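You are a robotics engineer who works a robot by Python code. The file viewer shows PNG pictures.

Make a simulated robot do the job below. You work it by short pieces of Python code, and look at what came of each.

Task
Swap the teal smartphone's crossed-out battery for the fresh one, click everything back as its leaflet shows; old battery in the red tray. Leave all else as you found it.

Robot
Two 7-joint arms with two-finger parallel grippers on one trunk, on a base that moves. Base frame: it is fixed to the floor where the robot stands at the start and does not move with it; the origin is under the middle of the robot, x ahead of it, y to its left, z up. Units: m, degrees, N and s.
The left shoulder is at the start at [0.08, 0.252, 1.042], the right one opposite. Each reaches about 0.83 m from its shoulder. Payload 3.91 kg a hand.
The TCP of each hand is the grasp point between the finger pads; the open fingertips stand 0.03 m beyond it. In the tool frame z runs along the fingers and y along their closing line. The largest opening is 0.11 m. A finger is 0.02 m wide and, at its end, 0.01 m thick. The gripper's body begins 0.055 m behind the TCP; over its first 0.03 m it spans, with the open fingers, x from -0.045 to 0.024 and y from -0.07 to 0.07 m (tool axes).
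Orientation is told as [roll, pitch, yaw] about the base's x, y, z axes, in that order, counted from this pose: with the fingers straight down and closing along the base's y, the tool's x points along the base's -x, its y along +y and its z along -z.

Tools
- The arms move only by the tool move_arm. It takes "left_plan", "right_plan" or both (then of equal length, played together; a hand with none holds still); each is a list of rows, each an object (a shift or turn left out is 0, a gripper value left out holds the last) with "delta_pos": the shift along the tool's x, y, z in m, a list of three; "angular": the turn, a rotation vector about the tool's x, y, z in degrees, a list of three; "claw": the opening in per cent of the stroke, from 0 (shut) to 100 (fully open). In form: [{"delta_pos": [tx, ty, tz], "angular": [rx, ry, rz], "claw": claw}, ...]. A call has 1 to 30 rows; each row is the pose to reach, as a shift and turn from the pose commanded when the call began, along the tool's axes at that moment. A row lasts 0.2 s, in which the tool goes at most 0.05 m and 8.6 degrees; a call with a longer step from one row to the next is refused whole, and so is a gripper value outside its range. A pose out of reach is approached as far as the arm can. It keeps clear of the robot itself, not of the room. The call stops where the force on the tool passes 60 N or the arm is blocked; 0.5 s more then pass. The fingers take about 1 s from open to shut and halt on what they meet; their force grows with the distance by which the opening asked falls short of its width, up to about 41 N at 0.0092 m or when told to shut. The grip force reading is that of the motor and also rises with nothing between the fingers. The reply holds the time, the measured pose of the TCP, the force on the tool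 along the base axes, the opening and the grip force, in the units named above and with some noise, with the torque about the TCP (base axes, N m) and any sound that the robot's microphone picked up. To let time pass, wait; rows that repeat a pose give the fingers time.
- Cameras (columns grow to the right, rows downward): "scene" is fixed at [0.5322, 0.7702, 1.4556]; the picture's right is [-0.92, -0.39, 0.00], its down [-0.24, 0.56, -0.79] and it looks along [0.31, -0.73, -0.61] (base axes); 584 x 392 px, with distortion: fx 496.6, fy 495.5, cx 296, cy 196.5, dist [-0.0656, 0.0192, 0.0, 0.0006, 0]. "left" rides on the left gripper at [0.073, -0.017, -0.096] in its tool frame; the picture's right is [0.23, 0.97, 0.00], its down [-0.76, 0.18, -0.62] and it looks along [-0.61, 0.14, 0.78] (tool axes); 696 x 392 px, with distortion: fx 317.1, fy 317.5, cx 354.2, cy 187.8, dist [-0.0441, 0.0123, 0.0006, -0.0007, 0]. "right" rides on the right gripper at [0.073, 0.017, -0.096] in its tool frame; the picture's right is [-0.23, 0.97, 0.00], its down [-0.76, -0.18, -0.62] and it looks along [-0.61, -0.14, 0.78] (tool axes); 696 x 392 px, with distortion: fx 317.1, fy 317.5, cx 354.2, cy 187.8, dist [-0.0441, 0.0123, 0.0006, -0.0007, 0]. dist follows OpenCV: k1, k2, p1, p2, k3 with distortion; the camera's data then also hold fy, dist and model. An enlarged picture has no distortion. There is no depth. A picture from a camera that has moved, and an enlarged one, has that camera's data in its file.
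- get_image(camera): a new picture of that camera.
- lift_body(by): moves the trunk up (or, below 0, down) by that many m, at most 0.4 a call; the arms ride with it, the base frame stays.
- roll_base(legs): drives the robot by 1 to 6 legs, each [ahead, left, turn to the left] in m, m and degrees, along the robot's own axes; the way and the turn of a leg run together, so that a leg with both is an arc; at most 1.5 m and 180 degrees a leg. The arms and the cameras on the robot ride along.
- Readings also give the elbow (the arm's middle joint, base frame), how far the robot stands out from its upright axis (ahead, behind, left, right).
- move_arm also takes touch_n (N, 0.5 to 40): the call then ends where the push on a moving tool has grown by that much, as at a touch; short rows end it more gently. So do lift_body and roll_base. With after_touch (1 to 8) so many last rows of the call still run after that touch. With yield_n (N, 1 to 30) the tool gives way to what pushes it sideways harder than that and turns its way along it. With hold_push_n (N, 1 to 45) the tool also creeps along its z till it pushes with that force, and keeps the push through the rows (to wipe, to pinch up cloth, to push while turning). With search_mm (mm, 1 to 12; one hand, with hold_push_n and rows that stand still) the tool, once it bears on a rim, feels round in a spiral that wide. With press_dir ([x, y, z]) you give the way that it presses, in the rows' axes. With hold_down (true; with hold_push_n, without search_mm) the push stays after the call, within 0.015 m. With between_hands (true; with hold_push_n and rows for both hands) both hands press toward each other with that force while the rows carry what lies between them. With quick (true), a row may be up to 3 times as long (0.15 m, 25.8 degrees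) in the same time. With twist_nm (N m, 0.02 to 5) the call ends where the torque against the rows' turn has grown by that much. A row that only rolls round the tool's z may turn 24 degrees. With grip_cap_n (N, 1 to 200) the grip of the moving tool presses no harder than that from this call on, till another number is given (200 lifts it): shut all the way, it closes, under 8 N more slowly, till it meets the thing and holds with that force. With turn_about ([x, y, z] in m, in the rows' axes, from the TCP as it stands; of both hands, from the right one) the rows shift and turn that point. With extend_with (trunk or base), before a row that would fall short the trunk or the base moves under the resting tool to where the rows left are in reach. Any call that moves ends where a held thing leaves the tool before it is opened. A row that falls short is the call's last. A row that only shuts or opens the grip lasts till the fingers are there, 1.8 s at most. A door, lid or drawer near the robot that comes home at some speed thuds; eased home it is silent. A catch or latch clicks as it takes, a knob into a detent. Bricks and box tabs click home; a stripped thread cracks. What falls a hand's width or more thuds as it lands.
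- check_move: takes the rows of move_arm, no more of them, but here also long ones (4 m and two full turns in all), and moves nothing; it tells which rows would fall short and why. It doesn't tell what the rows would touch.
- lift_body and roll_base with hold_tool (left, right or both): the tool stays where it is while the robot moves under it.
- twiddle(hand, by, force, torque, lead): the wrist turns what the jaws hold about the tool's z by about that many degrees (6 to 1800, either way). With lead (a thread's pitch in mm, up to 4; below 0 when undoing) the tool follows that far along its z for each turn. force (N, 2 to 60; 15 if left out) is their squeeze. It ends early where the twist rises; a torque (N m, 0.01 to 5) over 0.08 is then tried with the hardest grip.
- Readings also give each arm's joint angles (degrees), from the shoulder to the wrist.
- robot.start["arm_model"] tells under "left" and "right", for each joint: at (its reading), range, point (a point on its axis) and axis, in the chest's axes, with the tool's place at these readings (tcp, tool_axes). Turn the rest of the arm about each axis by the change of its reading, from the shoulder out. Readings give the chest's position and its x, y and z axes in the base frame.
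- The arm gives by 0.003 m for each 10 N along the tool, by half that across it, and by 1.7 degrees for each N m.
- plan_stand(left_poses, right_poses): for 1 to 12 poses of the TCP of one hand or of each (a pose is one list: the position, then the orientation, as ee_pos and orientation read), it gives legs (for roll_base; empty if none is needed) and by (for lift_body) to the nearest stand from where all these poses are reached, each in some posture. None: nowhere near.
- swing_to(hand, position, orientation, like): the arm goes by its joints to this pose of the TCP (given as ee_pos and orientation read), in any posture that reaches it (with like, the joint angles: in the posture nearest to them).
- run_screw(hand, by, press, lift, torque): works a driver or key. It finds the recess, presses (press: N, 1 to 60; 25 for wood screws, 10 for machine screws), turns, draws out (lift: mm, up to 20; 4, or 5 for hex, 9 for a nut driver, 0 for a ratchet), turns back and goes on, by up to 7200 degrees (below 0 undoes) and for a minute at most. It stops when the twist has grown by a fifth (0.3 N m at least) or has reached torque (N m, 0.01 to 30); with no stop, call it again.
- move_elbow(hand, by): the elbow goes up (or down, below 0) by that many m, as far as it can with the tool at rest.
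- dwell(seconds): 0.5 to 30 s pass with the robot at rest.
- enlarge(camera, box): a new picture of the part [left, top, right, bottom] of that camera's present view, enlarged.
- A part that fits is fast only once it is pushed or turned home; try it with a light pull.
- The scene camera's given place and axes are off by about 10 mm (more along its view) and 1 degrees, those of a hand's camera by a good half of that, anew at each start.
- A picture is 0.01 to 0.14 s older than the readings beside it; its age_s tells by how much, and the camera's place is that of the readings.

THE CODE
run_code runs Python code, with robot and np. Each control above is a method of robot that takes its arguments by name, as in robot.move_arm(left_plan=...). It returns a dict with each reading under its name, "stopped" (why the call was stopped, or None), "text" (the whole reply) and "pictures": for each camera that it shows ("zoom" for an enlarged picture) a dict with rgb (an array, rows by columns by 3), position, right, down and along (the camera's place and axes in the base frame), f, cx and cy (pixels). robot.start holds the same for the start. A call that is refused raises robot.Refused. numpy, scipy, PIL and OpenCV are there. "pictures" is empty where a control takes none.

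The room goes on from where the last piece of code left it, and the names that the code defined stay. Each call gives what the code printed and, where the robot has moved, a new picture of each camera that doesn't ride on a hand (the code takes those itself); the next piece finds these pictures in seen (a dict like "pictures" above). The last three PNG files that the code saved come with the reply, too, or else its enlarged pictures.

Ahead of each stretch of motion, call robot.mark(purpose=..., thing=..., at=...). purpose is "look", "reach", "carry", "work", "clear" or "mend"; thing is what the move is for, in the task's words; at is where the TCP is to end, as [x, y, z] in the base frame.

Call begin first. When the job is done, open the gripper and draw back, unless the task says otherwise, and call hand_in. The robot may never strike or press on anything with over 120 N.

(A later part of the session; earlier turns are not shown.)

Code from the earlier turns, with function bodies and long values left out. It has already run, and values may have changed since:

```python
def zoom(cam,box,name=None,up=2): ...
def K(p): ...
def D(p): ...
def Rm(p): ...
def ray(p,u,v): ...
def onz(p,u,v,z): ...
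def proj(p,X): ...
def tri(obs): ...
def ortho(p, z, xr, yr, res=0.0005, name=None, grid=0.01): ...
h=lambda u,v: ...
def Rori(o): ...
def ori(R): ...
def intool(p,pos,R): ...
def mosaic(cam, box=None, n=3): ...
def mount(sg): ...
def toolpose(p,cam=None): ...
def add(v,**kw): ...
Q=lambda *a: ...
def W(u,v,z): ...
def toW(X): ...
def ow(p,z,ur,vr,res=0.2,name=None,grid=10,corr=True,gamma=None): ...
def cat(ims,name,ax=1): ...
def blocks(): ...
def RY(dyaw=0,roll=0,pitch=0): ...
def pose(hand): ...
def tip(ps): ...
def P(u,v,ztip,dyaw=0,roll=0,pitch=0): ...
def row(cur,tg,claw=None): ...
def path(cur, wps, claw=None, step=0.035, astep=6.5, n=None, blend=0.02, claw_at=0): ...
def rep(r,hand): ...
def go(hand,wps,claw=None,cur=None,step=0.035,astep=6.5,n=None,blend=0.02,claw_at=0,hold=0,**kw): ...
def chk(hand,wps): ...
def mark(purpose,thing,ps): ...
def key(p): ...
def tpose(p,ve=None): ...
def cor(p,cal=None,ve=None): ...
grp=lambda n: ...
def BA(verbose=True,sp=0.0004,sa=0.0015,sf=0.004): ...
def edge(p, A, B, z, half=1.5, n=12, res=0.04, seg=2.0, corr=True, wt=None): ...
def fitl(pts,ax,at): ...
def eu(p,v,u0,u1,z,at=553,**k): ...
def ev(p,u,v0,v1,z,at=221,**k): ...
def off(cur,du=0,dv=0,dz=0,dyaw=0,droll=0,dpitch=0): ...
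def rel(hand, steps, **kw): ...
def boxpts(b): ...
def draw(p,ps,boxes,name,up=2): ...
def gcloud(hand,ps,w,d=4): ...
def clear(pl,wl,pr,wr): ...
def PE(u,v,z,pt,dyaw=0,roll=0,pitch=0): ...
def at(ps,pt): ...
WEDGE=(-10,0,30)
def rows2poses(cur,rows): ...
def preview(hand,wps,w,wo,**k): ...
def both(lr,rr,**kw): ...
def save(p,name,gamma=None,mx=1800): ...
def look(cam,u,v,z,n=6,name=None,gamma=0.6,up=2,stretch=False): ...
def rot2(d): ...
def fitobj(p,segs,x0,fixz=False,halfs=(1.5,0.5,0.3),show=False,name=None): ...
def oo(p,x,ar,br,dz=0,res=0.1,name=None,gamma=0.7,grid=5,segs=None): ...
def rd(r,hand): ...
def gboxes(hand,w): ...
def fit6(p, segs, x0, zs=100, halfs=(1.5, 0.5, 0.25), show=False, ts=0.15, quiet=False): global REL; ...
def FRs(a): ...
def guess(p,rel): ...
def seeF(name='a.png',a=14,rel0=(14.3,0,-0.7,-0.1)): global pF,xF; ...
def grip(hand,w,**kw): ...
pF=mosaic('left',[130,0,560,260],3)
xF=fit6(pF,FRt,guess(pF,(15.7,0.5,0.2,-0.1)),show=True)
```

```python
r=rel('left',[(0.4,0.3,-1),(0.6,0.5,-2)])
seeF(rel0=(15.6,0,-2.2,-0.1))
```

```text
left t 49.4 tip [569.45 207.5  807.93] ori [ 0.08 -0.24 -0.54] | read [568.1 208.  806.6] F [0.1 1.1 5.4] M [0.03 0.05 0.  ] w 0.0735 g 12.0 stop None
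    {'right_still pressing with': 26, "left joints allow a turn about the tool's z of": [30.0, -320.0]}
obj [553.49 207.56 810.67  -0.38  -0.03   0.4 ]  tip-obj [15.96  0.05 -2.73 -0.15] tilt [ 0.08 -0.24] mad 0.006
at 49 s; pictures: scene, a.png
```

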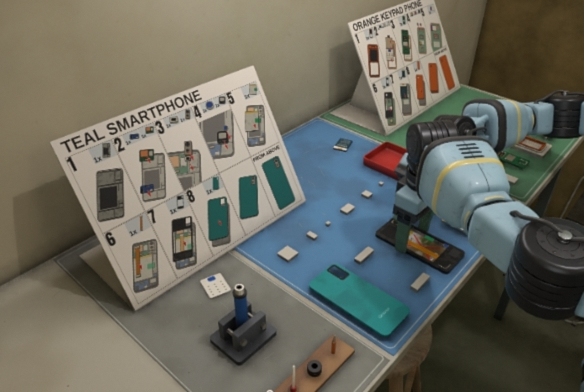

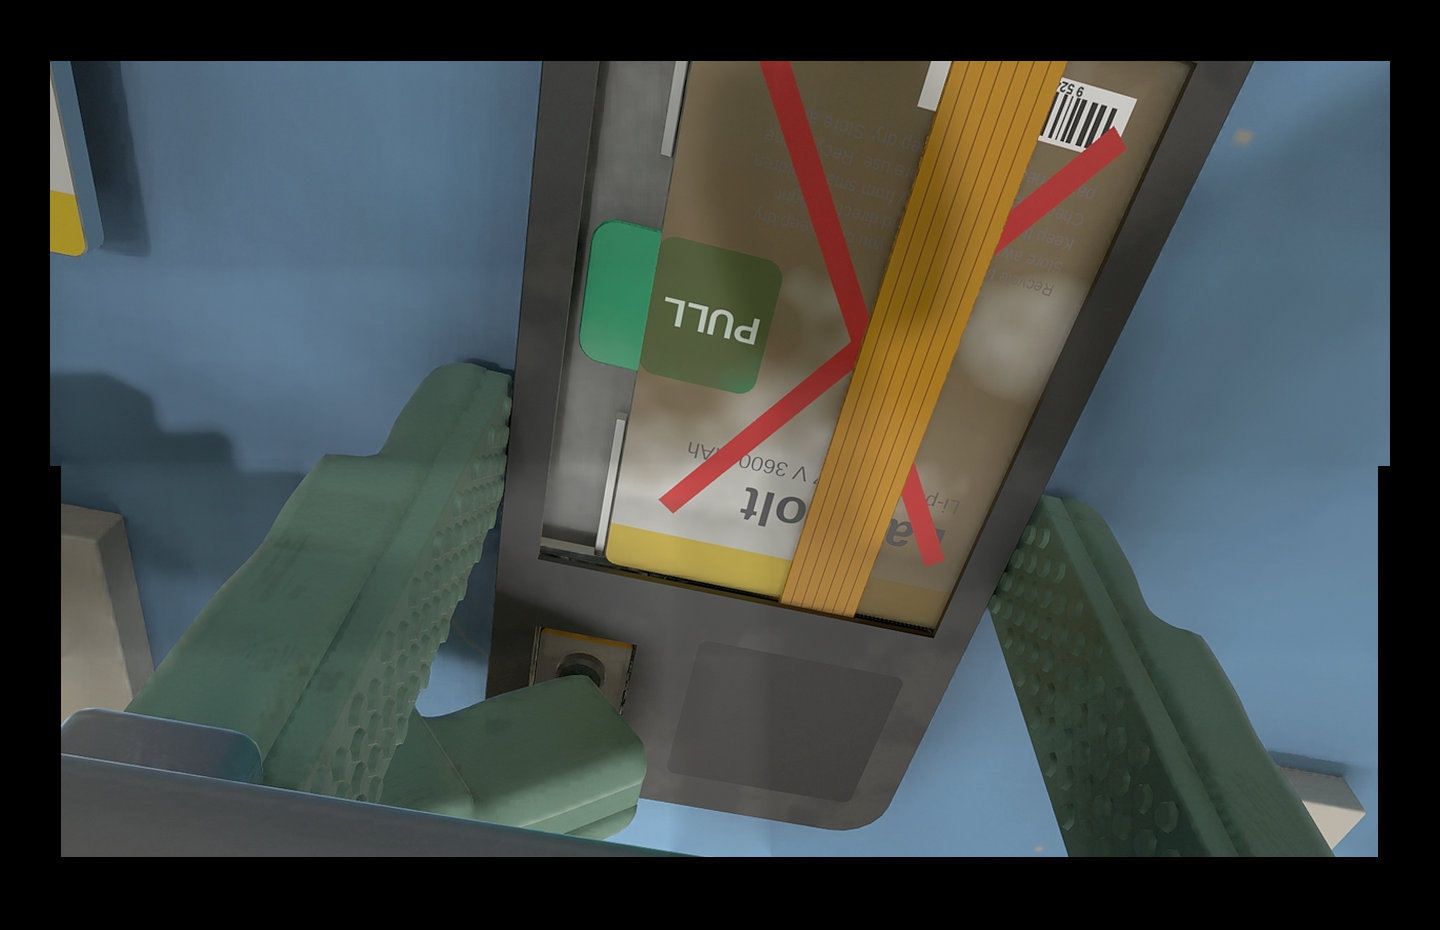

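```python
mark('work',"teal smartphone's inner frame",off(pose('left'),0,0,4))
r=rel('left',[(0,0,1,0,62),(0,0,2.3),(0,0,3.5),(0,0,4.7)],grip_cap_n=200); rep(r,'right')
seeF(rel0=(15.9,0,-2.2,-0.1)); look('scene',520,243,808,8,'c.png')
```

```text
left t 50.3 tip [569.57 207.46 807.93] ori [ 0.1  -0.23 -0.55] | read [568.2 207.9 806.7] F [-0.1 -2.3 -0.4] M [0.09 0.05 0.04] w 0.073 g 38.8 stop None
    {'right_still pressing with': 26, "left joints allow a turn about the tool's z of": [30.0, -310.0]}
right t 50.3 tip [615.09 191.28 817.51] ori [  1.26  51.81 -89.56] | read [615.5 192.6 817.8] F [-0.4  0.3 26. ] M [ 0.45 -0.06  0.01] w 0.0001 g 31.1 stop None
    {'right_still pressing with': 26, "left joints allow a turn about the tool's z of": [30.0, -310.0]}
obj [553.58 207.51 810.69  -0.41  -0.02   0.4 ]  tip-obj [15.99  0.07 -2.76 -0.14] tilt [ 0.1  -0.23] mad 0.004
at 50 s; pictures: scene, a.png, c.png
```

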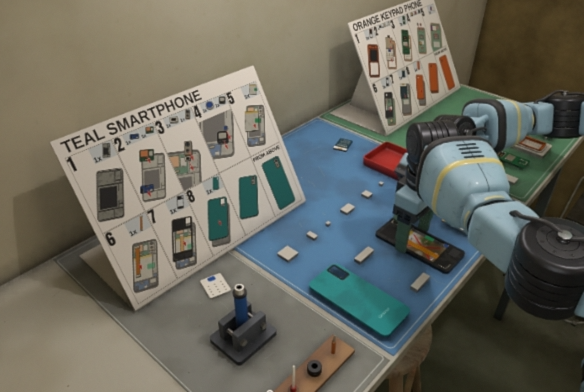

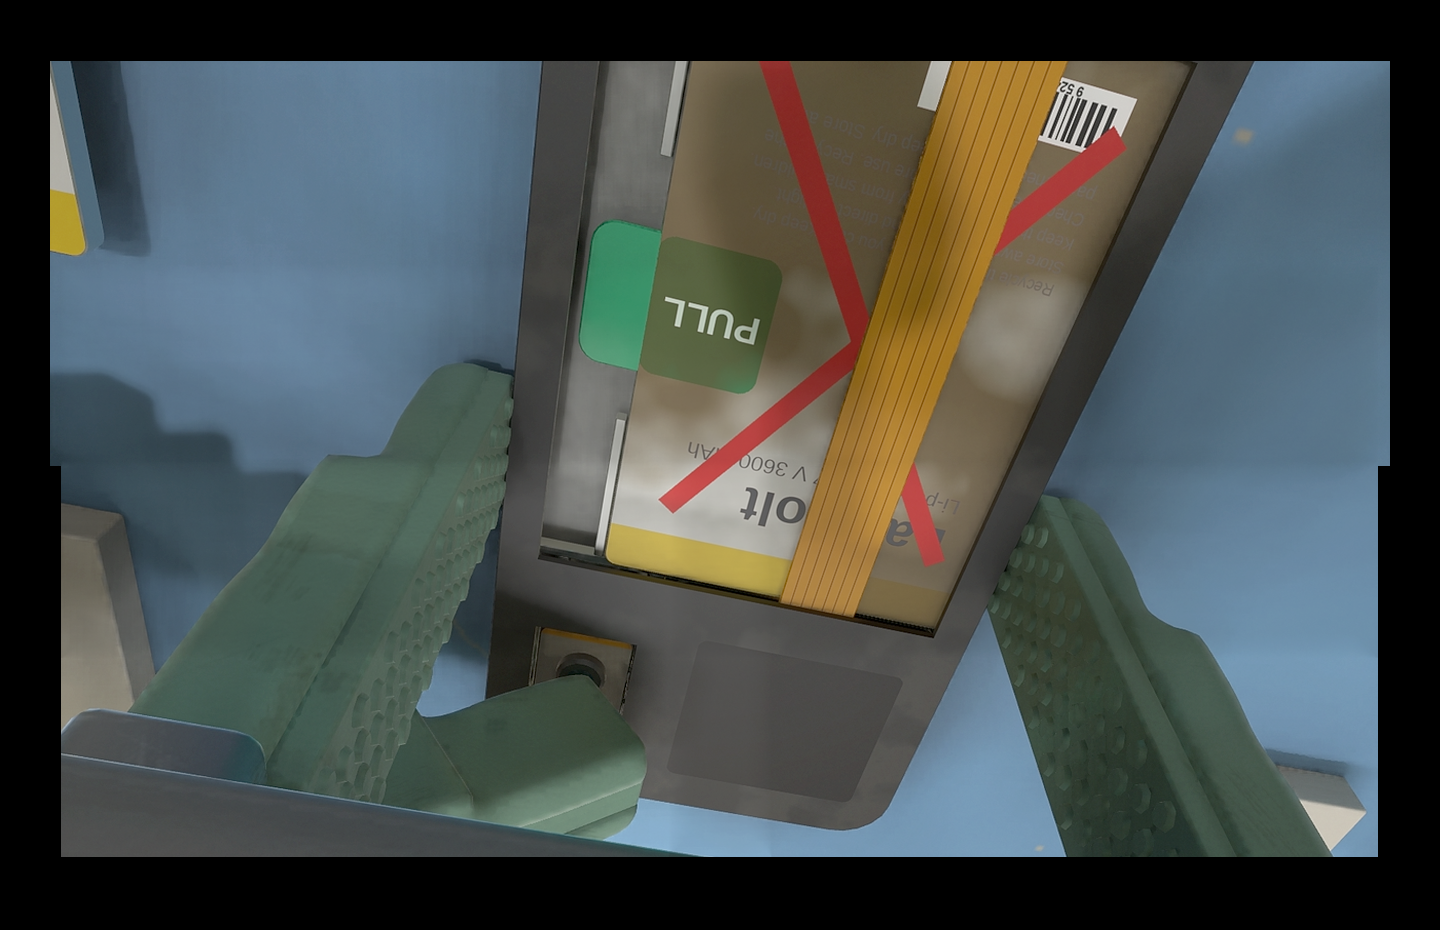

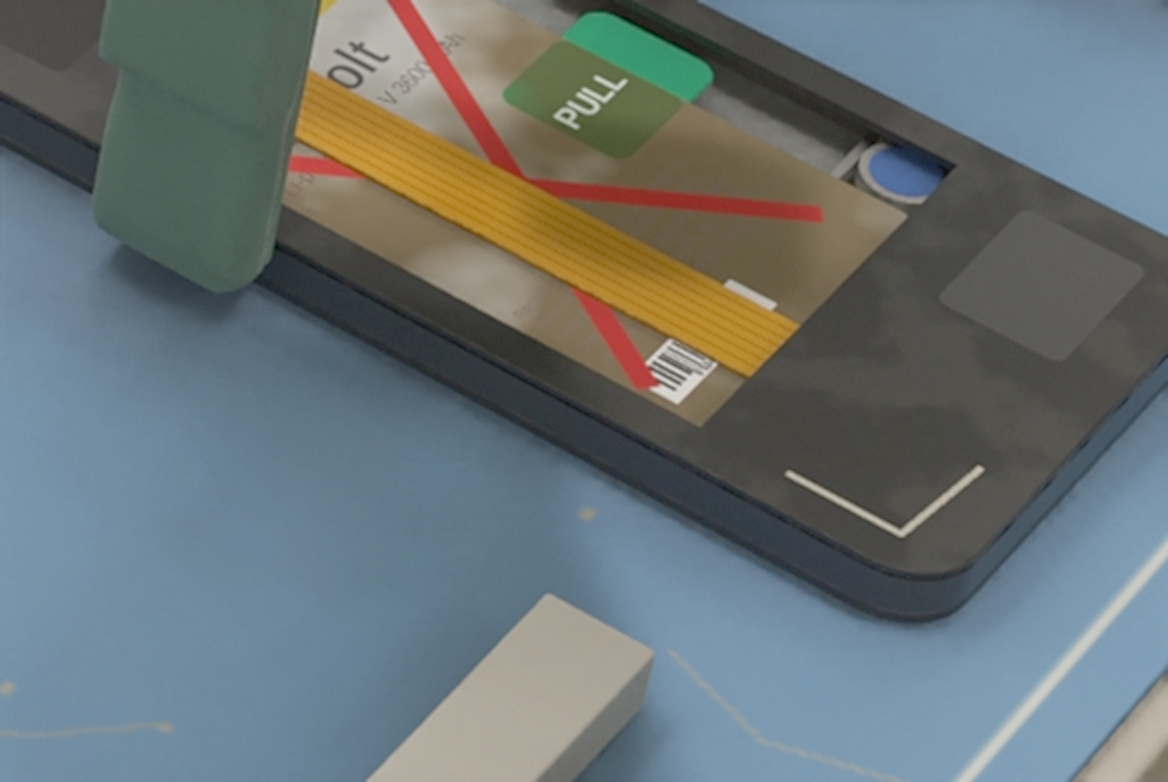

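```python
r=rel('left',[(0,-0.3,1.3),(0,-0.5,2.7),(0,-0.6,4),(0,-0.6,4.1)]); rep(r,'right')
seeF(rel0=(15.9,0,-2.2,-0.1)); look('scene',520,243,808,8,'c.png')
```

```text
left t 51.4 tip [570.28 208.45 806.74] ori [ 0.26  0.27 -0.46] | read [568.9 207.8 807.9] F [-0.6  0.3 -5.5] M [-0.02  0.15  0.01] w 0.073 g 39.3 stop None
    {'right_still pressing with': 26, "left joints allow a turn about the tool's z of": [30.0, -310.0]}
right t 51.4 tip [615.31 191.41 817.73] ori [  1.19  51.82 -89.57] | read [615.7 192.7 818. ] F [ 0.2 -1.  25.9] M [ 0.44 -0.06  0.05] w 0.0001 g 31.8 stop None
    {'right_still pressing with': 26, "left joints allow a turn about the tool's z of": [30.0, -310.0]}
obj [554.35 208.47 809.65  -0.3   -0.76   0.58]  tip-obj [15.94  0.06 -2.7  -0.16] tilt [0.26 0.27] mad 0.006
at 51 s; pictures: scene, a.png, c.png
```

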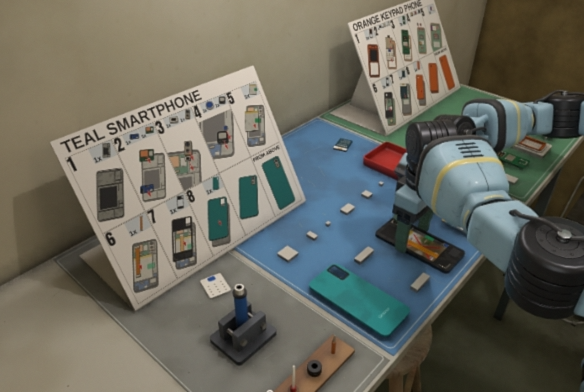

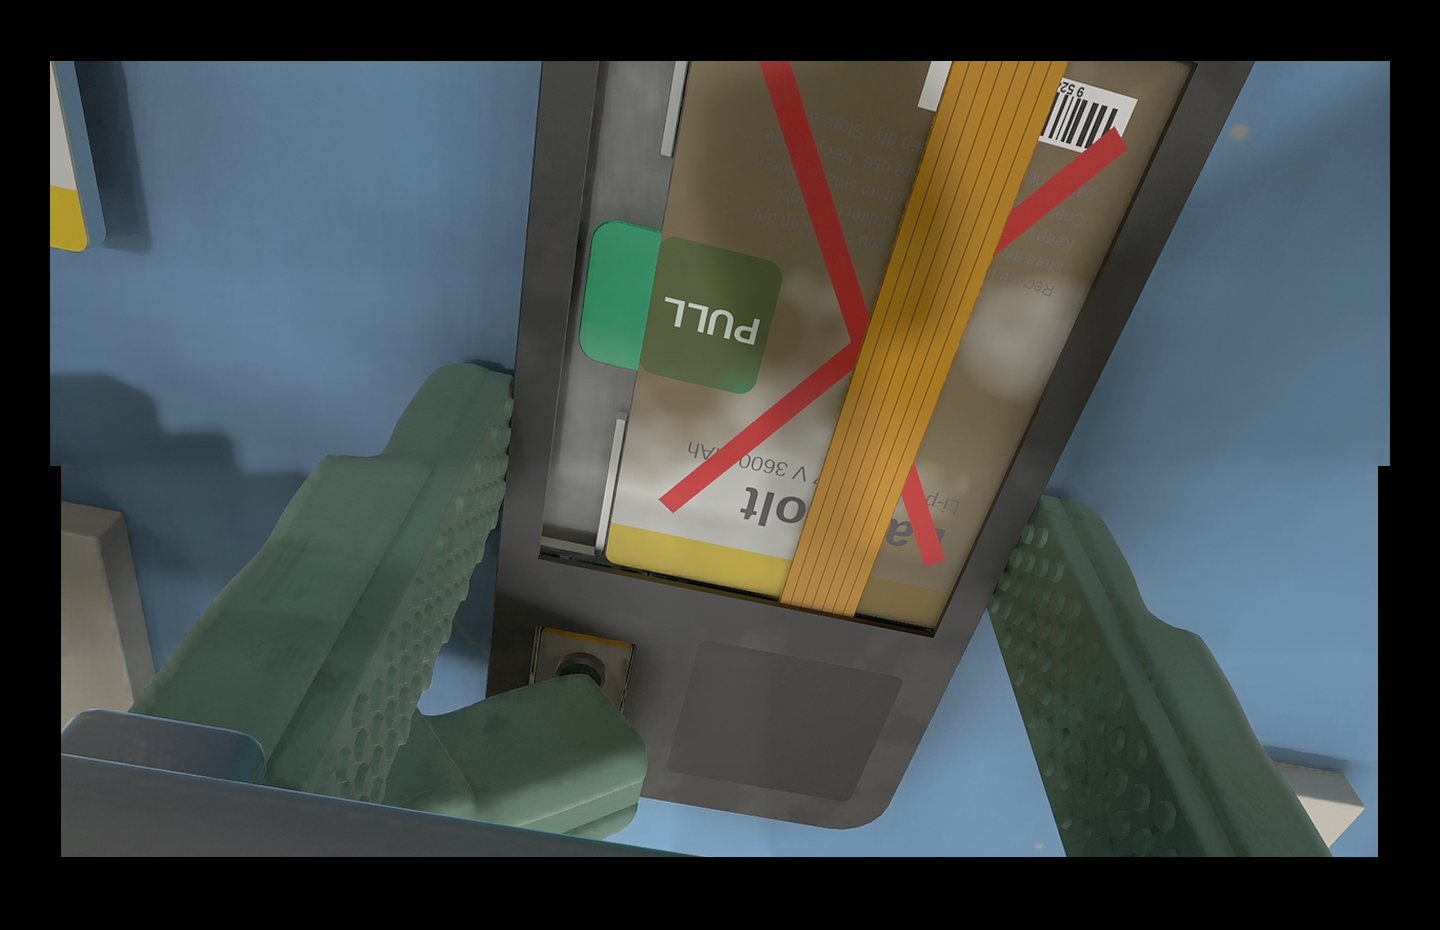

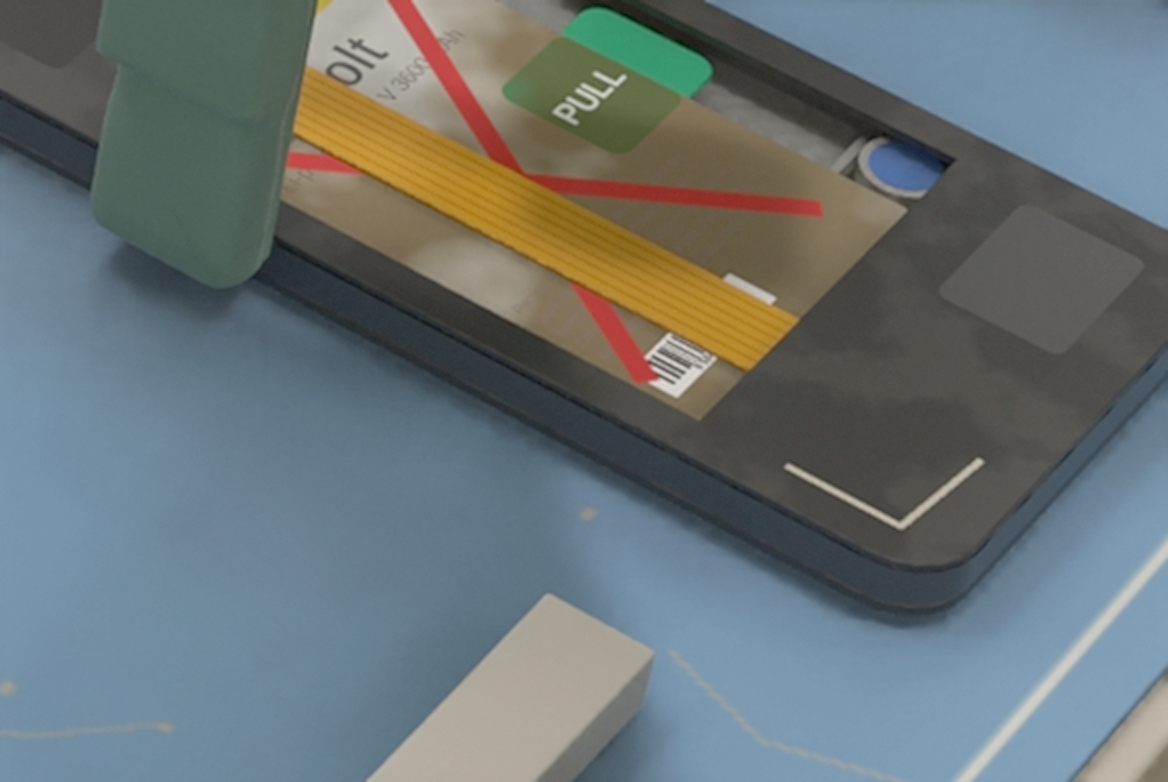

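```python
pl=pose('left'); cr=pose('right')
wps=[PE(614,178,819,WEDGE,-90.5,0,51),PE(610,128,826,WEDGE,-90.5,0,51),PE(536,128,826,WEDGE,-90.5,0,52),PE(534,178,819,WEDGE,-90.5,0,52),PE(534,189,812,WEDGE,-90.5,0,52)]
preview('right',wps,0,73,step=0.018,blend=0.022)
print(clear(pl,73,PE(534,190,808,WEDGE,-90.5,0,52),0),clear(off(pl,0,0,6),73,PE(534,190,808,WEDGE,-90.5,0,52),0))
chk('right',wps)
```

```text
rows 12 clear [16.3, 16.1, 16.2, 16.6, 15.1, 15.4, 15.2, 11.6, 8.8, 9.0, 9.2, 9.3] low [814, 819, 822, 825, 825, 825, 825, 824, 822, 818, 814, 811]
(np.float64(6.8), array([569., 153., 938.]), array([570., 147., 942.])) (np.float64(3.4), array([569., 153., 944.]), array([570., 151., 947.]))
every row is in reach
at 51 s; pictures: scene
```

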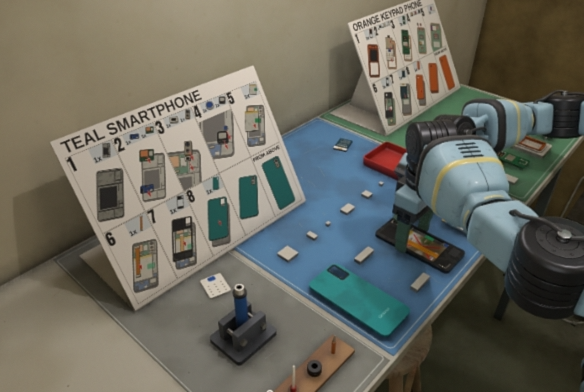

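```python
wps=[PE(614,178,821,WEDGE,-90.5,0,52),PE(610,128,828,WEDGE,-90.5,0,53),PE(533,128,828,WEDGE,-90.5,0,55),PE(531,178,821,WEDGE,-90.5,0,55),PE(531,188,814,WEDGE,-90.5,0,55)]
print(clear(off(pl,0,0,5),73,PE(531,190,808,WEDGE,-90.5,0,56),0))
mark('mend',"teal smartphone's body (hold it down on the old battery)",PE(531,189,808,WEDGE,-90.5,0,55))
r=rel('left',[(0,0,-2.5),(0,0,-5)])
# the pressed hand is commanded lower than it stands: lift off first
r=rel('right',[(0,-0.5,6),(0,-3,13)])
cr=pose('right'); print(at(cr,WEDGE))
preview('right',wps[1:],0,73,step=0.02,blend=0.022)
if at(cr,WEDGE)[2]>812:
    r=go('right',wps[1:],step=0.02,blend=0.022)
    print(at(pose('right'),WEDGE)); rep(r,'left')
    p=mosaic('left',[100,0,600,300],3); save(p,'a.png',0.7)
    p=mosaic('right',[100,0,620,300],3); save(p,'b.png',0.7)
```

```text
(np.float64(9.9), array([546., 153., 944.]), array([545., 146., 950.]))
left t 52.0 tip [569.88 207.35 806.56] ori [ 0.04 -0.2  -0.7 ] | read [568.5 207.9 807.7] F [-3.  -1.8  0.4] M [ 0.03 -0.14 -0.02] w 0.073 g 38.9 stop None
    {'right_still pressing with': 26, "left joints allow a turn about the tool's z of": [30.0, -320.0]}
right t 52.7 tip [614.23 190.55 817.34] ori [  0.41  50.6  -90.2 ] | read [615.3 190.3 817.1] F [0.8 1.1 4.9] M [ 0.11 -0.02 -0.03] w 0.0001 g 31.3 stop None
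    {"right joints allow a turn about the tool's z of": [200.0, -140.0]}
[614.2123 184.2002 809.6113]
rows 11 clear [14.8, 14.0, 17.6, 14.7, 15.7, 16.1, 15.6, 15.8, 13.4, 13.8, 13.8] low [811, 816, 822, 827, 827, 827, 827, 824, 821, 816, 813]
at 53 s; pictures: scene
```

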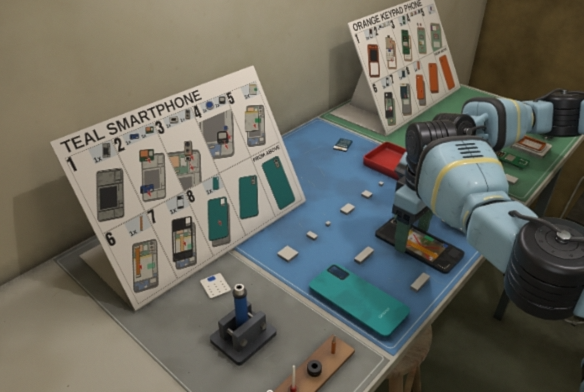

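```python
cur=PE(614.2,183.7,807.5,WEDGE,-90.4,0.1,50)
r=go('right',[PE(614,181,824,WEDGE,-90.5,0,51)]+wps[1:],cur=cur,step=0.02,blend=0.022)
print(at(pose('right'),WEDGE)); rep(r,'left')
p=mosaic('left',[100,0,600,300],3); save(p,'a.png',0.7)
p=mosaic('right',[100,0,620,300],3); save(p,'b.png',0.7)
```

```text
right t 55.4 tip [529.26 192.33 819.85] ori [ -0.04  55.11 -90.55] | read [530.1 192.6 819.8] F [ 0.5 -0.  -0.3] M [ 0.    0.   -0.01] w 0.0001 g 32.1 stop None
    {"right joints allow a turn about the tool's z of": [190.0, -160.0]}
[529.2091 186.6148 811.6502]
left t 55.4 tip [572.43 208.77 806.92] ori [-0.08 -0.27 -0.6 ] | read [570.9 208.6 807.4] F [ 2.6 -1.   3.4] M [-0.08 -0.06 -0.04] w 0.073 g 38.7 stop None
    {"right joints allow a turn about the tool's z of": [190.0, -160.0]}
at 55 s; pictures: scene, a.png, b.png
```

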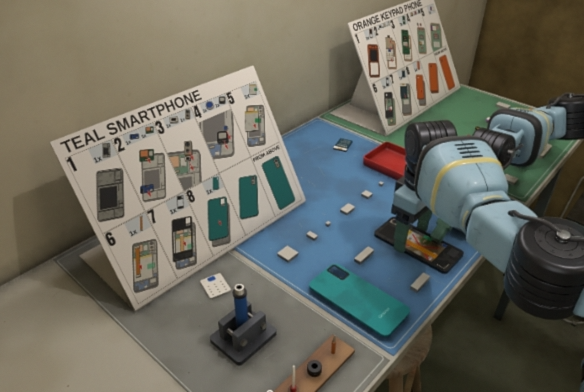

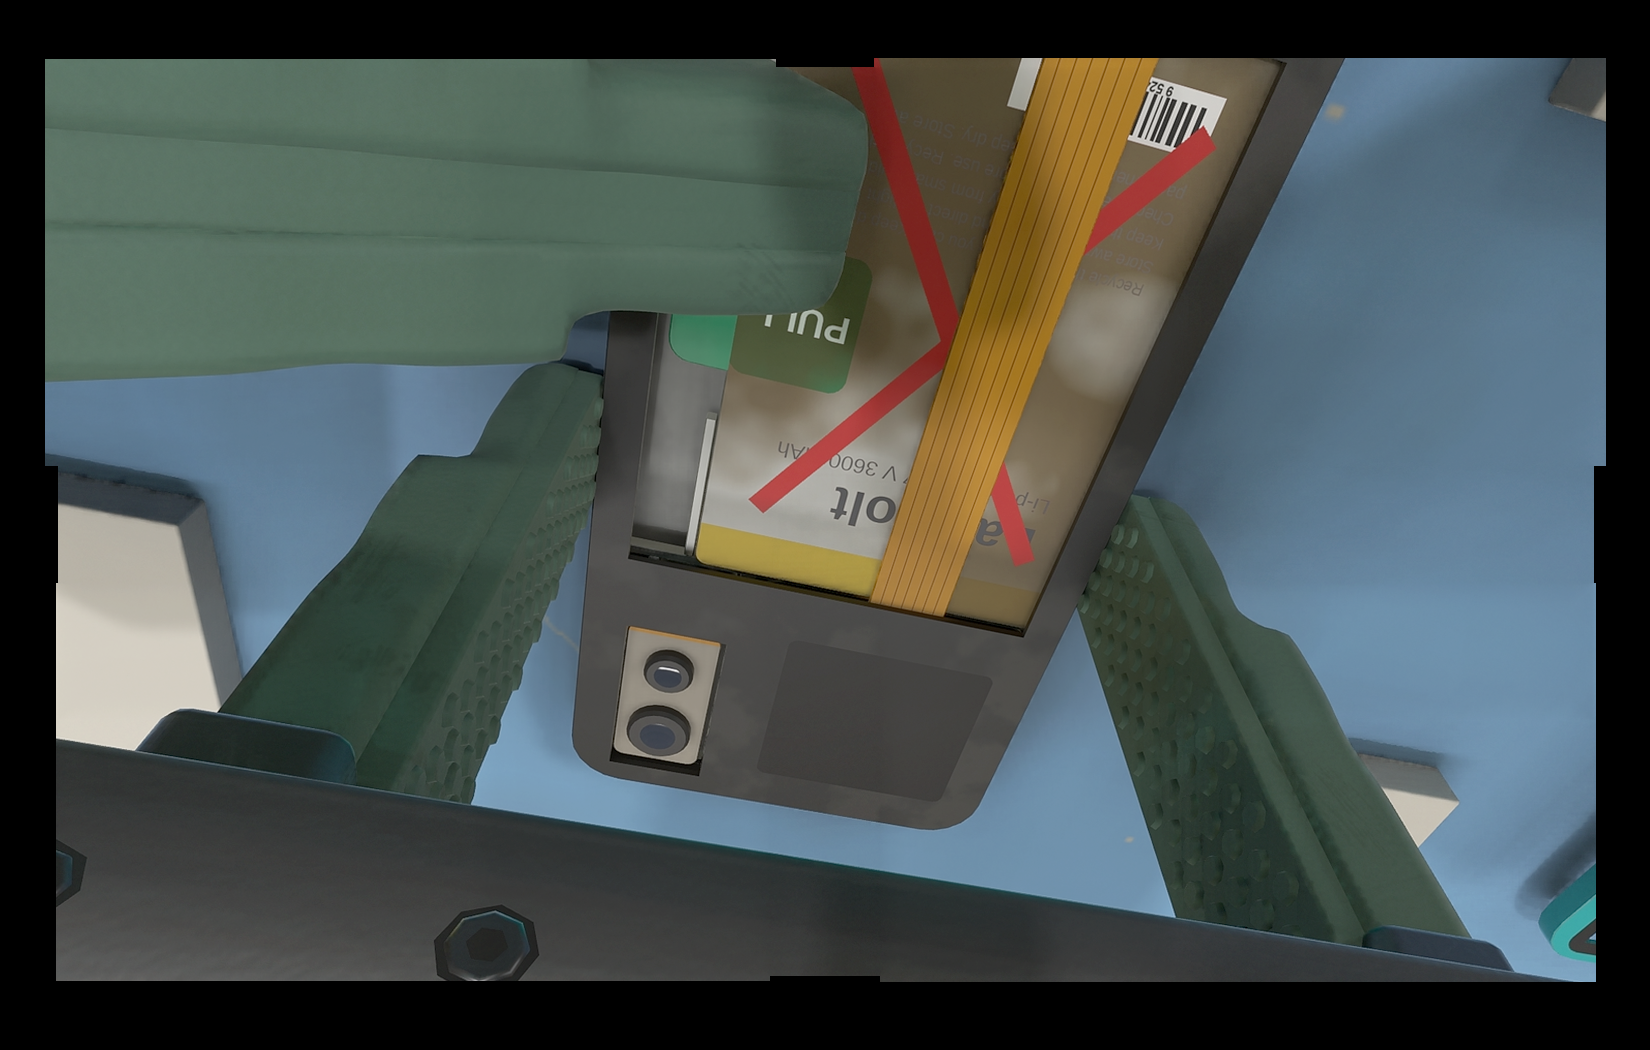

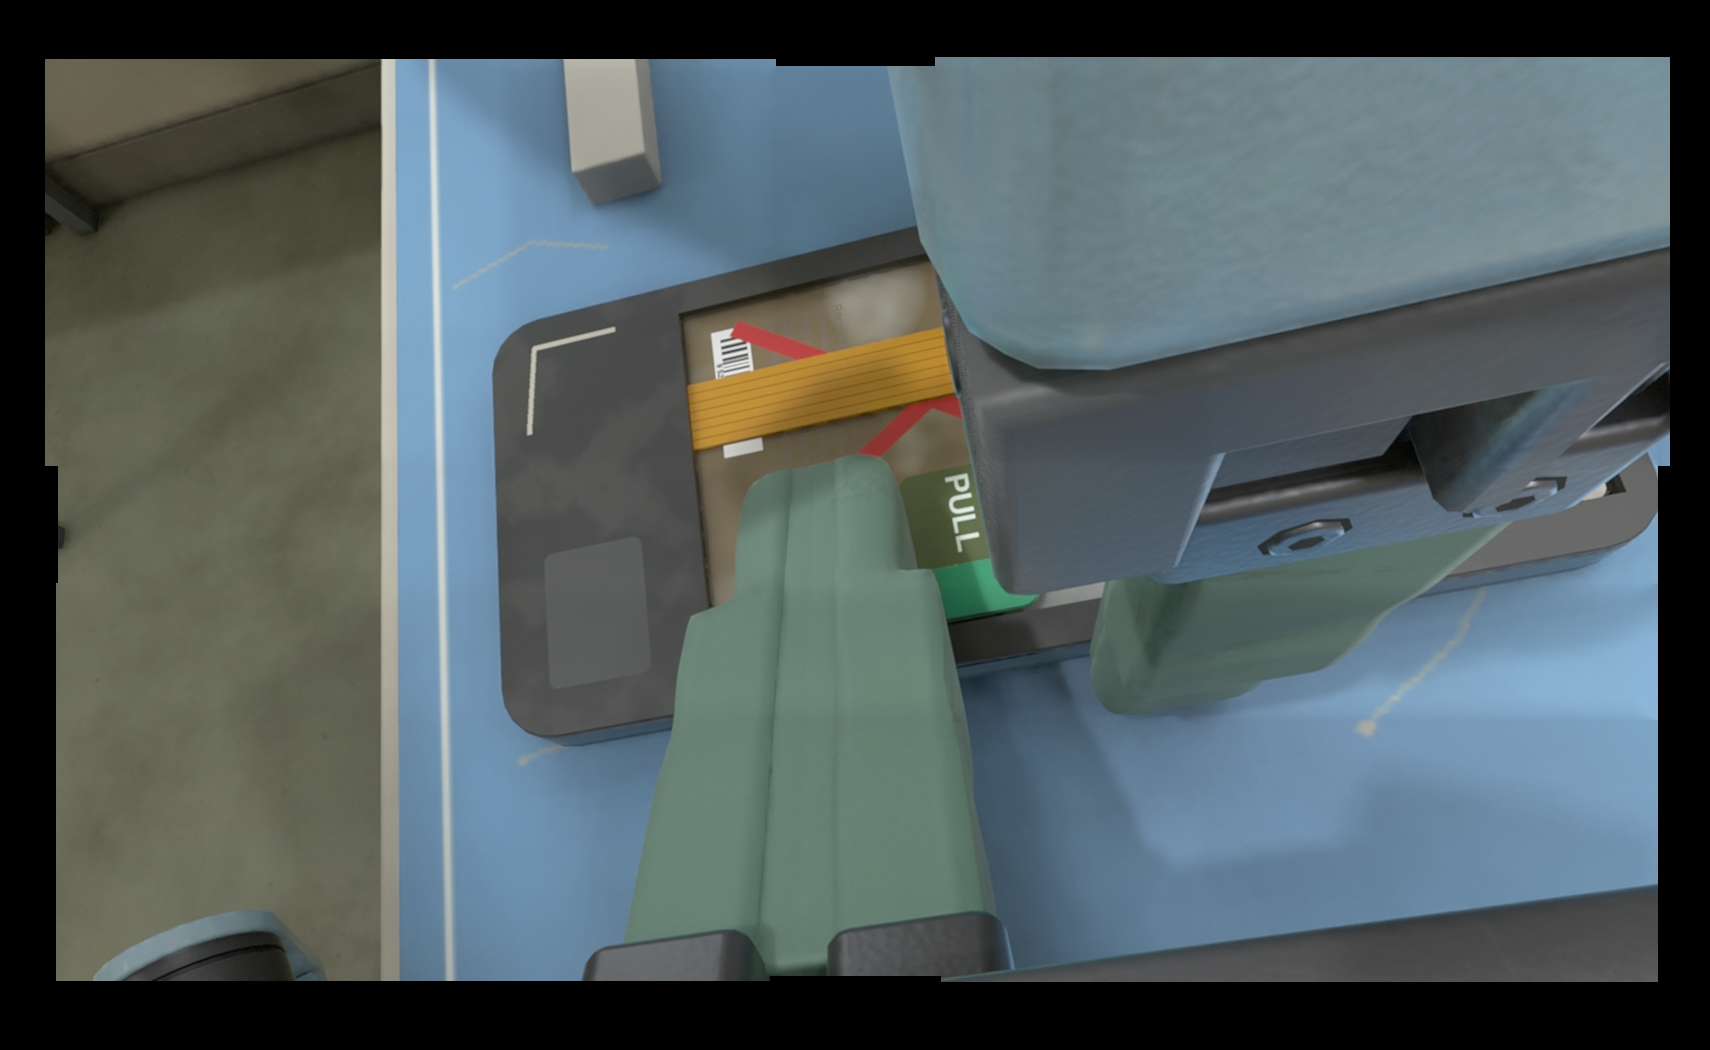

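```python
cr=pose('right'); pl=pose('left')
c=clear(off(pl,0,0,4),73,off(cr,9,5,-4),0); print(c)
if c[0]>4:
    mark('work',"teal smartphone's body (hold it down on the old battery)",off(cr,9,5,-4))
    dn=(cr[1].T@[0,0,-1]).tolist()
    r=rel('right',[(4,2,0),(8,4,-1),(8.3,4,-3)])
    r=rel('right',[(0,0,-1),(0,0,-2),(0,0,-2),(0,0,-2),(0,0,-2)],hold_push_n=32,hold_down=True,press_dir=dn); rep(r,'left')
    print(at(pose('right'),WEDGE))
    p=mosaic('left',[100,0,600,300],3); save(p,'a.png',0.7)
    look('scene',540,200,808,8,'c.png')
```

```text
(np.float64(6.8), array([561., 166., 847.]), array([554., 166., 847.]))
right t 56.4 tip [537.83 196.53 817.64] ori [  0.22  55.05 -90.41] | read [537.9 196.6 818.2] F [-0.6  0.4  0. ] M [ 0.02  0.01 -0.01] w 0.0001 g 31.9 stop None
    {"right joints allow a turn about the tool's z of": [190.0, -160.0]}
right t 57.6 tip [538.55 197.45 815.1 ] ori [  1.79  57.43 -89.08] | read [538.5 197.6 815.8] F [ 0.8  0.6 31.1] M [0.63 0.01 0.01] w 0.0001 g 31.8 stop None
    {'left_mean force': [4.48, -1.82, 1.62], 'right_mean force': [-0.75, -0.33, 26.72], 'right_still pressing with': 32, "right joints allow a turn about the tool's z of": [220.0, -160.0]}
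left t 57.6 tip [572.16 208.84 806.8 ] ori [ 0.04 -0.3  -0.58] | read [570.6 208.7 807.3] F [ 5.5 -0.5  2.3] M [-0.06 -0.02  0.02] w 0.073 g 39.3 stop None
    {'left_mean force': [4.48, -1.82, 1.62], 'right_mean force': [-0.75, -0.33, 26.72], 'right_still pressing with': 32, "right joints allow a turn about the tool's z of": [220.0, -160.0]}
[538.6343 192.0693 806.6684]
at 58 s; pictures: scene, a.png, c.png
```

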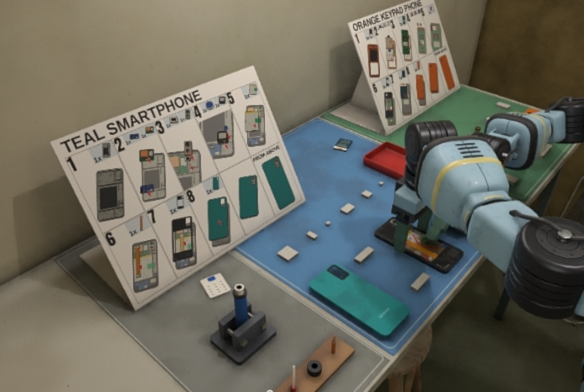

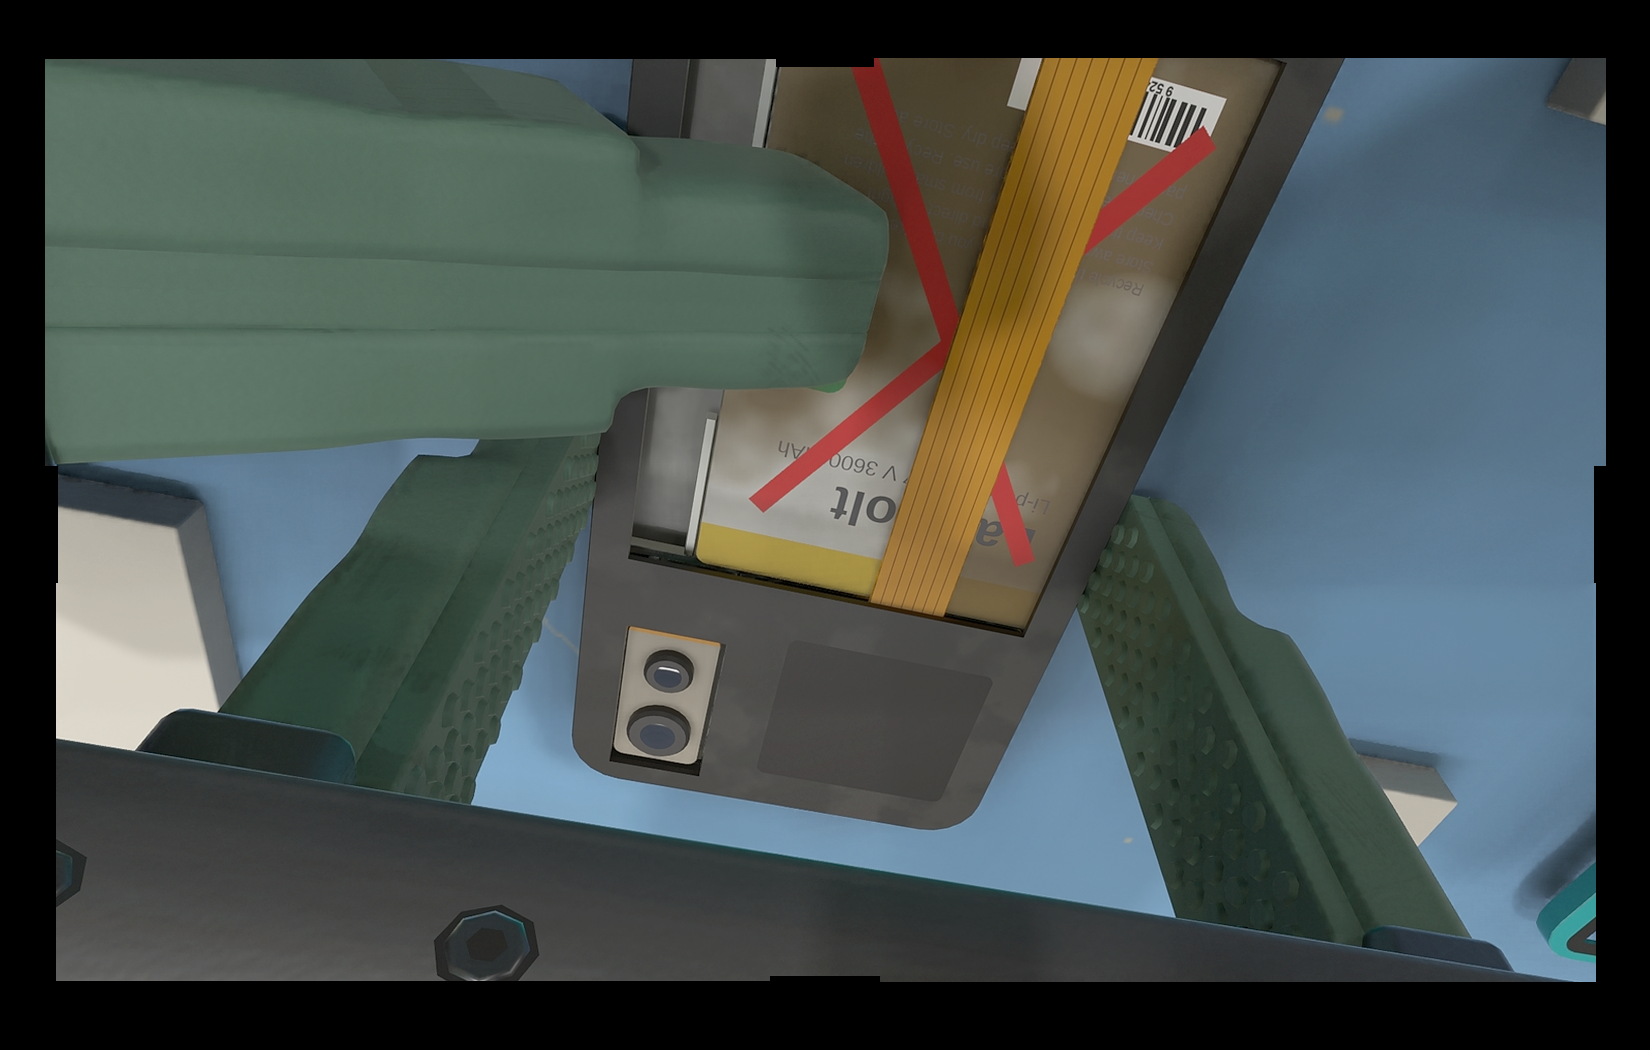

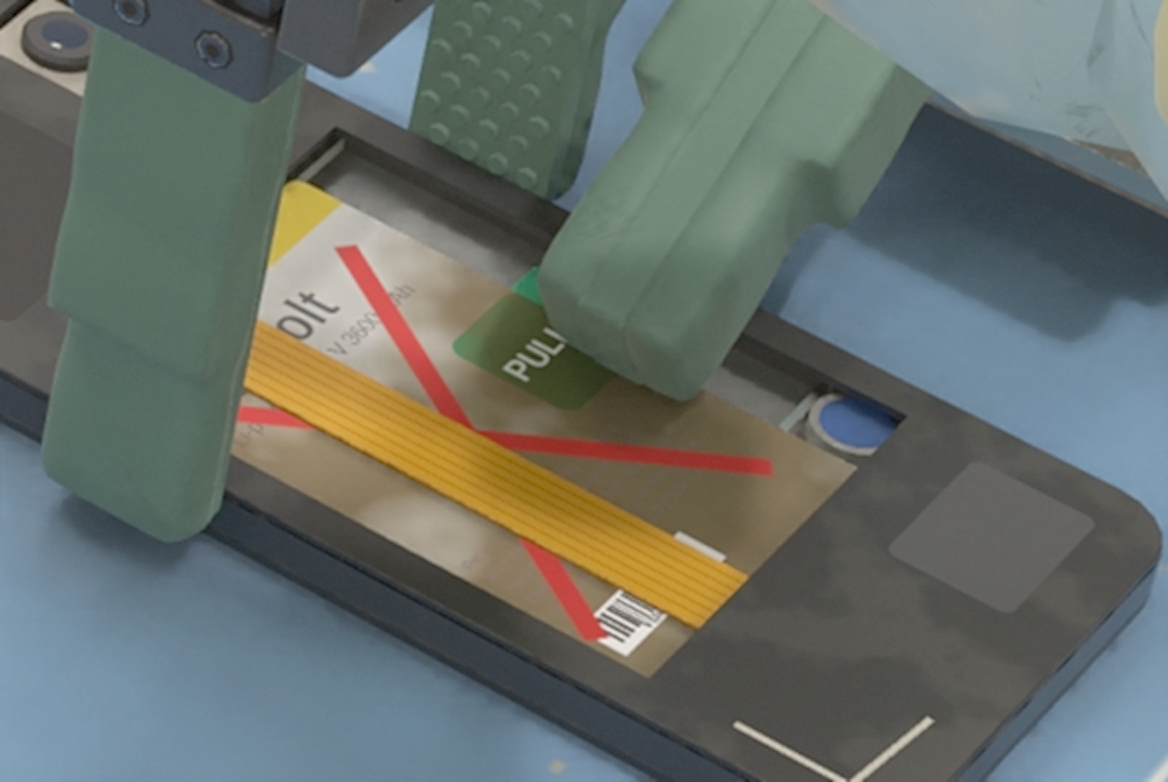

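```python
mark('work',"teal smartphone's inner frame",off(pose('left'),0,0,4))
r=rel('left',[(1,-0.3,1.5),(1.6,-0.5,3),(1.6,-0.5,4.5),(1.6,-0.5,5.8),(1.6,-0.5,6.3)]); rep(r,'right')
FRu=[(-30,36.8,2,36.8,0),(34,36.8,66,36.8,0),(40,-36.8,66,-36.8,0),(33.05,-29,33.05,3,0),(33.05,19,33.05,29,0),(80.65,-10,80.65,25,0)]
def seeG(rel0,segs,name='a.png',hand='left',**k):
    global xF,pF
    pF=mosaic(hand,[130,0,560,260],3)
    if name: save(pF,name,0.7)
    xF=fit6(pF,segs,guess(pF,rel0),**k); return xF
seeG((15.9,0,-2.5,-0.1),FRu); look('scene',540,225,808,8,'c.png')
```

```text
left t 58.7 tip [572.6  209.46 806.28] ori [ 0.16 -0.02 -0.58] | read [570.5 208.6 807.4] F [  0.2   2.4 -11.7] M [-0.06 -0.08 -0.07] w 0.073 g 38.6 stop None
    {'right_still pressing with': 32, "left joints allow a turn about the tool's z of": [30.0, -310.0]}
right t 58.7 tip [538.58 197.48 815.21] ori [  1.71  57.51 -89.14] | read [538.6 197.6 815.9] F [-0.7 -0.4 30.6] M [ 0.56 -0.01  0.01] w 0.0001 g 31.6 stop None
    {'right_still pressing with': 32, "left joints allow a turn about the tool's z of": [30.0, -310.0]}
obj [556.45 209.52 808.98  -0.53   0.24   0.28]  tip-obj [16.14  0.09 -2.77 -0.05] tilt [ 0.16 -0.02] mad 0.006
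at 59 s; pictures: scene, a.png, c.png
```

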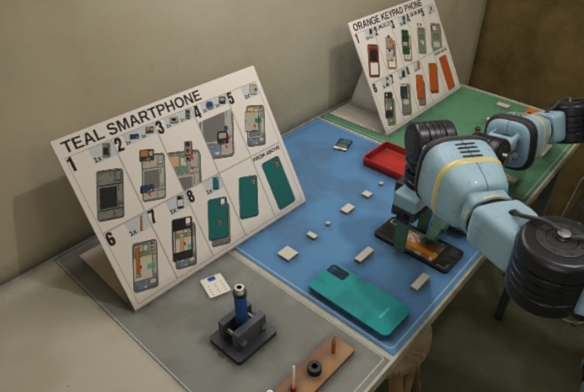

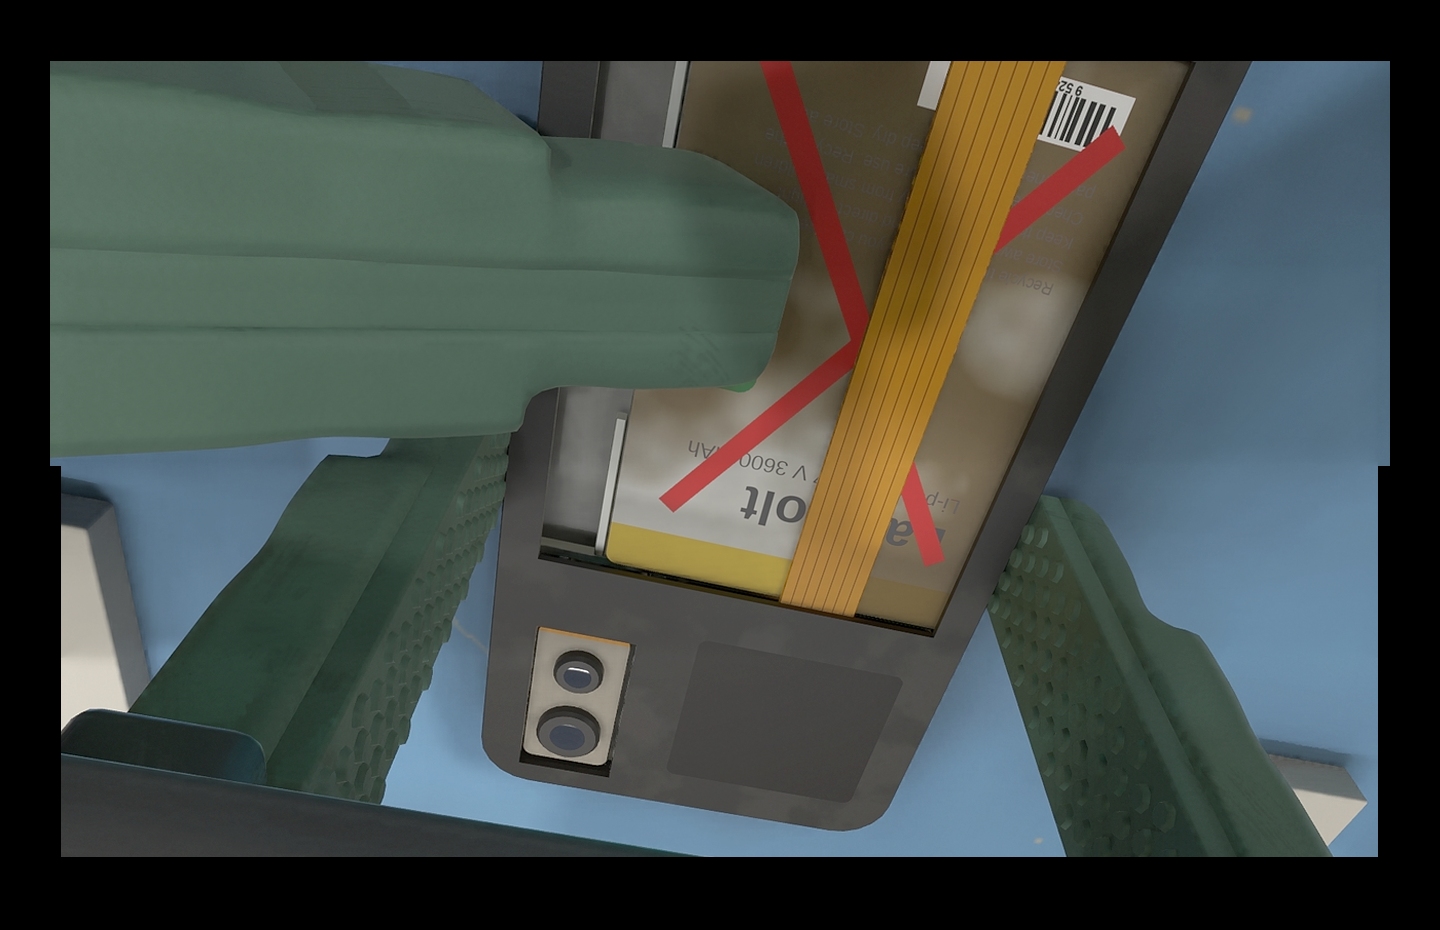

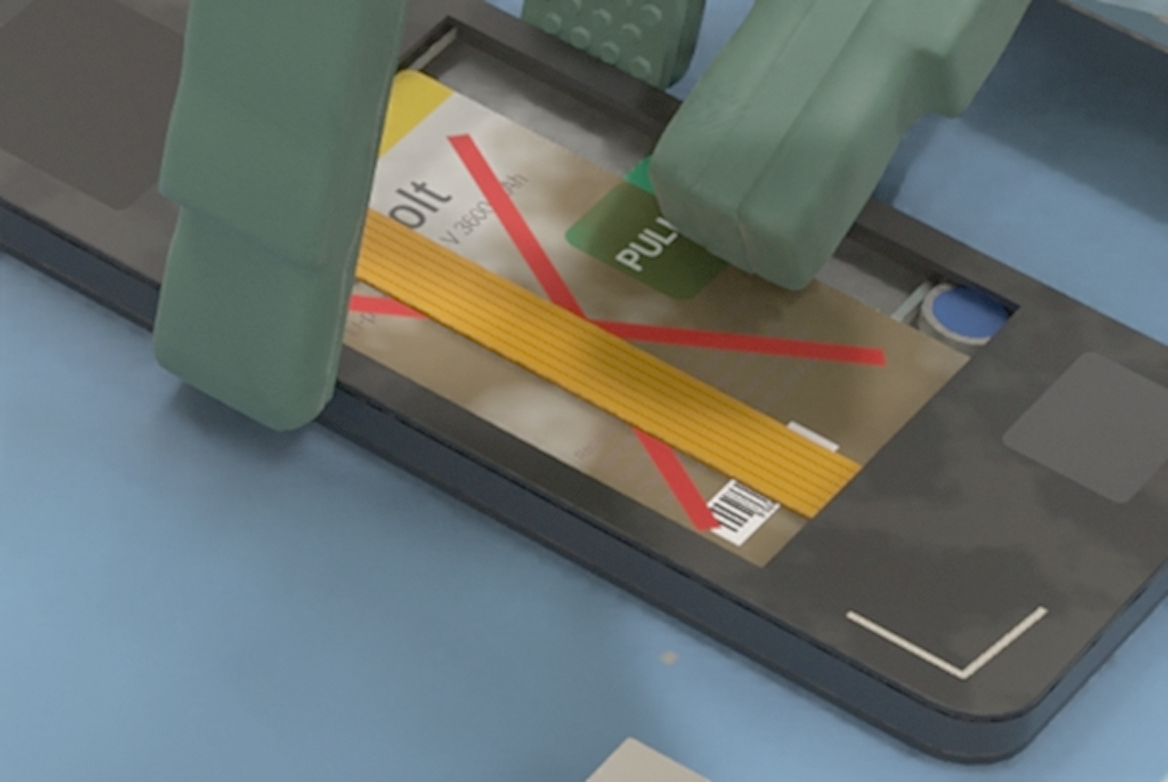

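```python
r=rel('left',[(0,0.3,1.1),(0,0.4,2.1),(0,0.4,2.2)]); rep(r,'right')
seeG((16,0,-2.5,-0.1),FRu); look('scene',540,225,808,8,'c.png')
```

```text
left t 59.4 tip [572.43 209.37 806.44] ori [ 0.24 -0.05 -0.56] | read [570.4 208.5 807.6] F [  3.4   1.4 -17.7] M [ 0.06 -0.13  0.04] w 0.073 g 38.9 stop None
    {'right_still pressing with': 32, "left joints allow a turn about the tool's z of": [30.0, -310.0]}
right t 59.4 tip [537.89 197.66 817.59] ori [  1.55  57.57 -89.22] | read [538.8 197.5 815.8] F [-0.5 -0.8 31.3] M [ 0.64 -0.01  0.02] w 0.0001 g 31.7 stop None
    {'right_still pressing with': 32, "left joints allow a turn about the tool's z of": [30.0, -310.0]}
obj [556.29 209.42 809.14  -0.5    0.27   0.36]  tip-obj [16.15  0.1  -2.77 -0.05] tilt [ 0.24 -0.05] mad 0.003
at 59 s; pictures: scene, a.png, c.png
```

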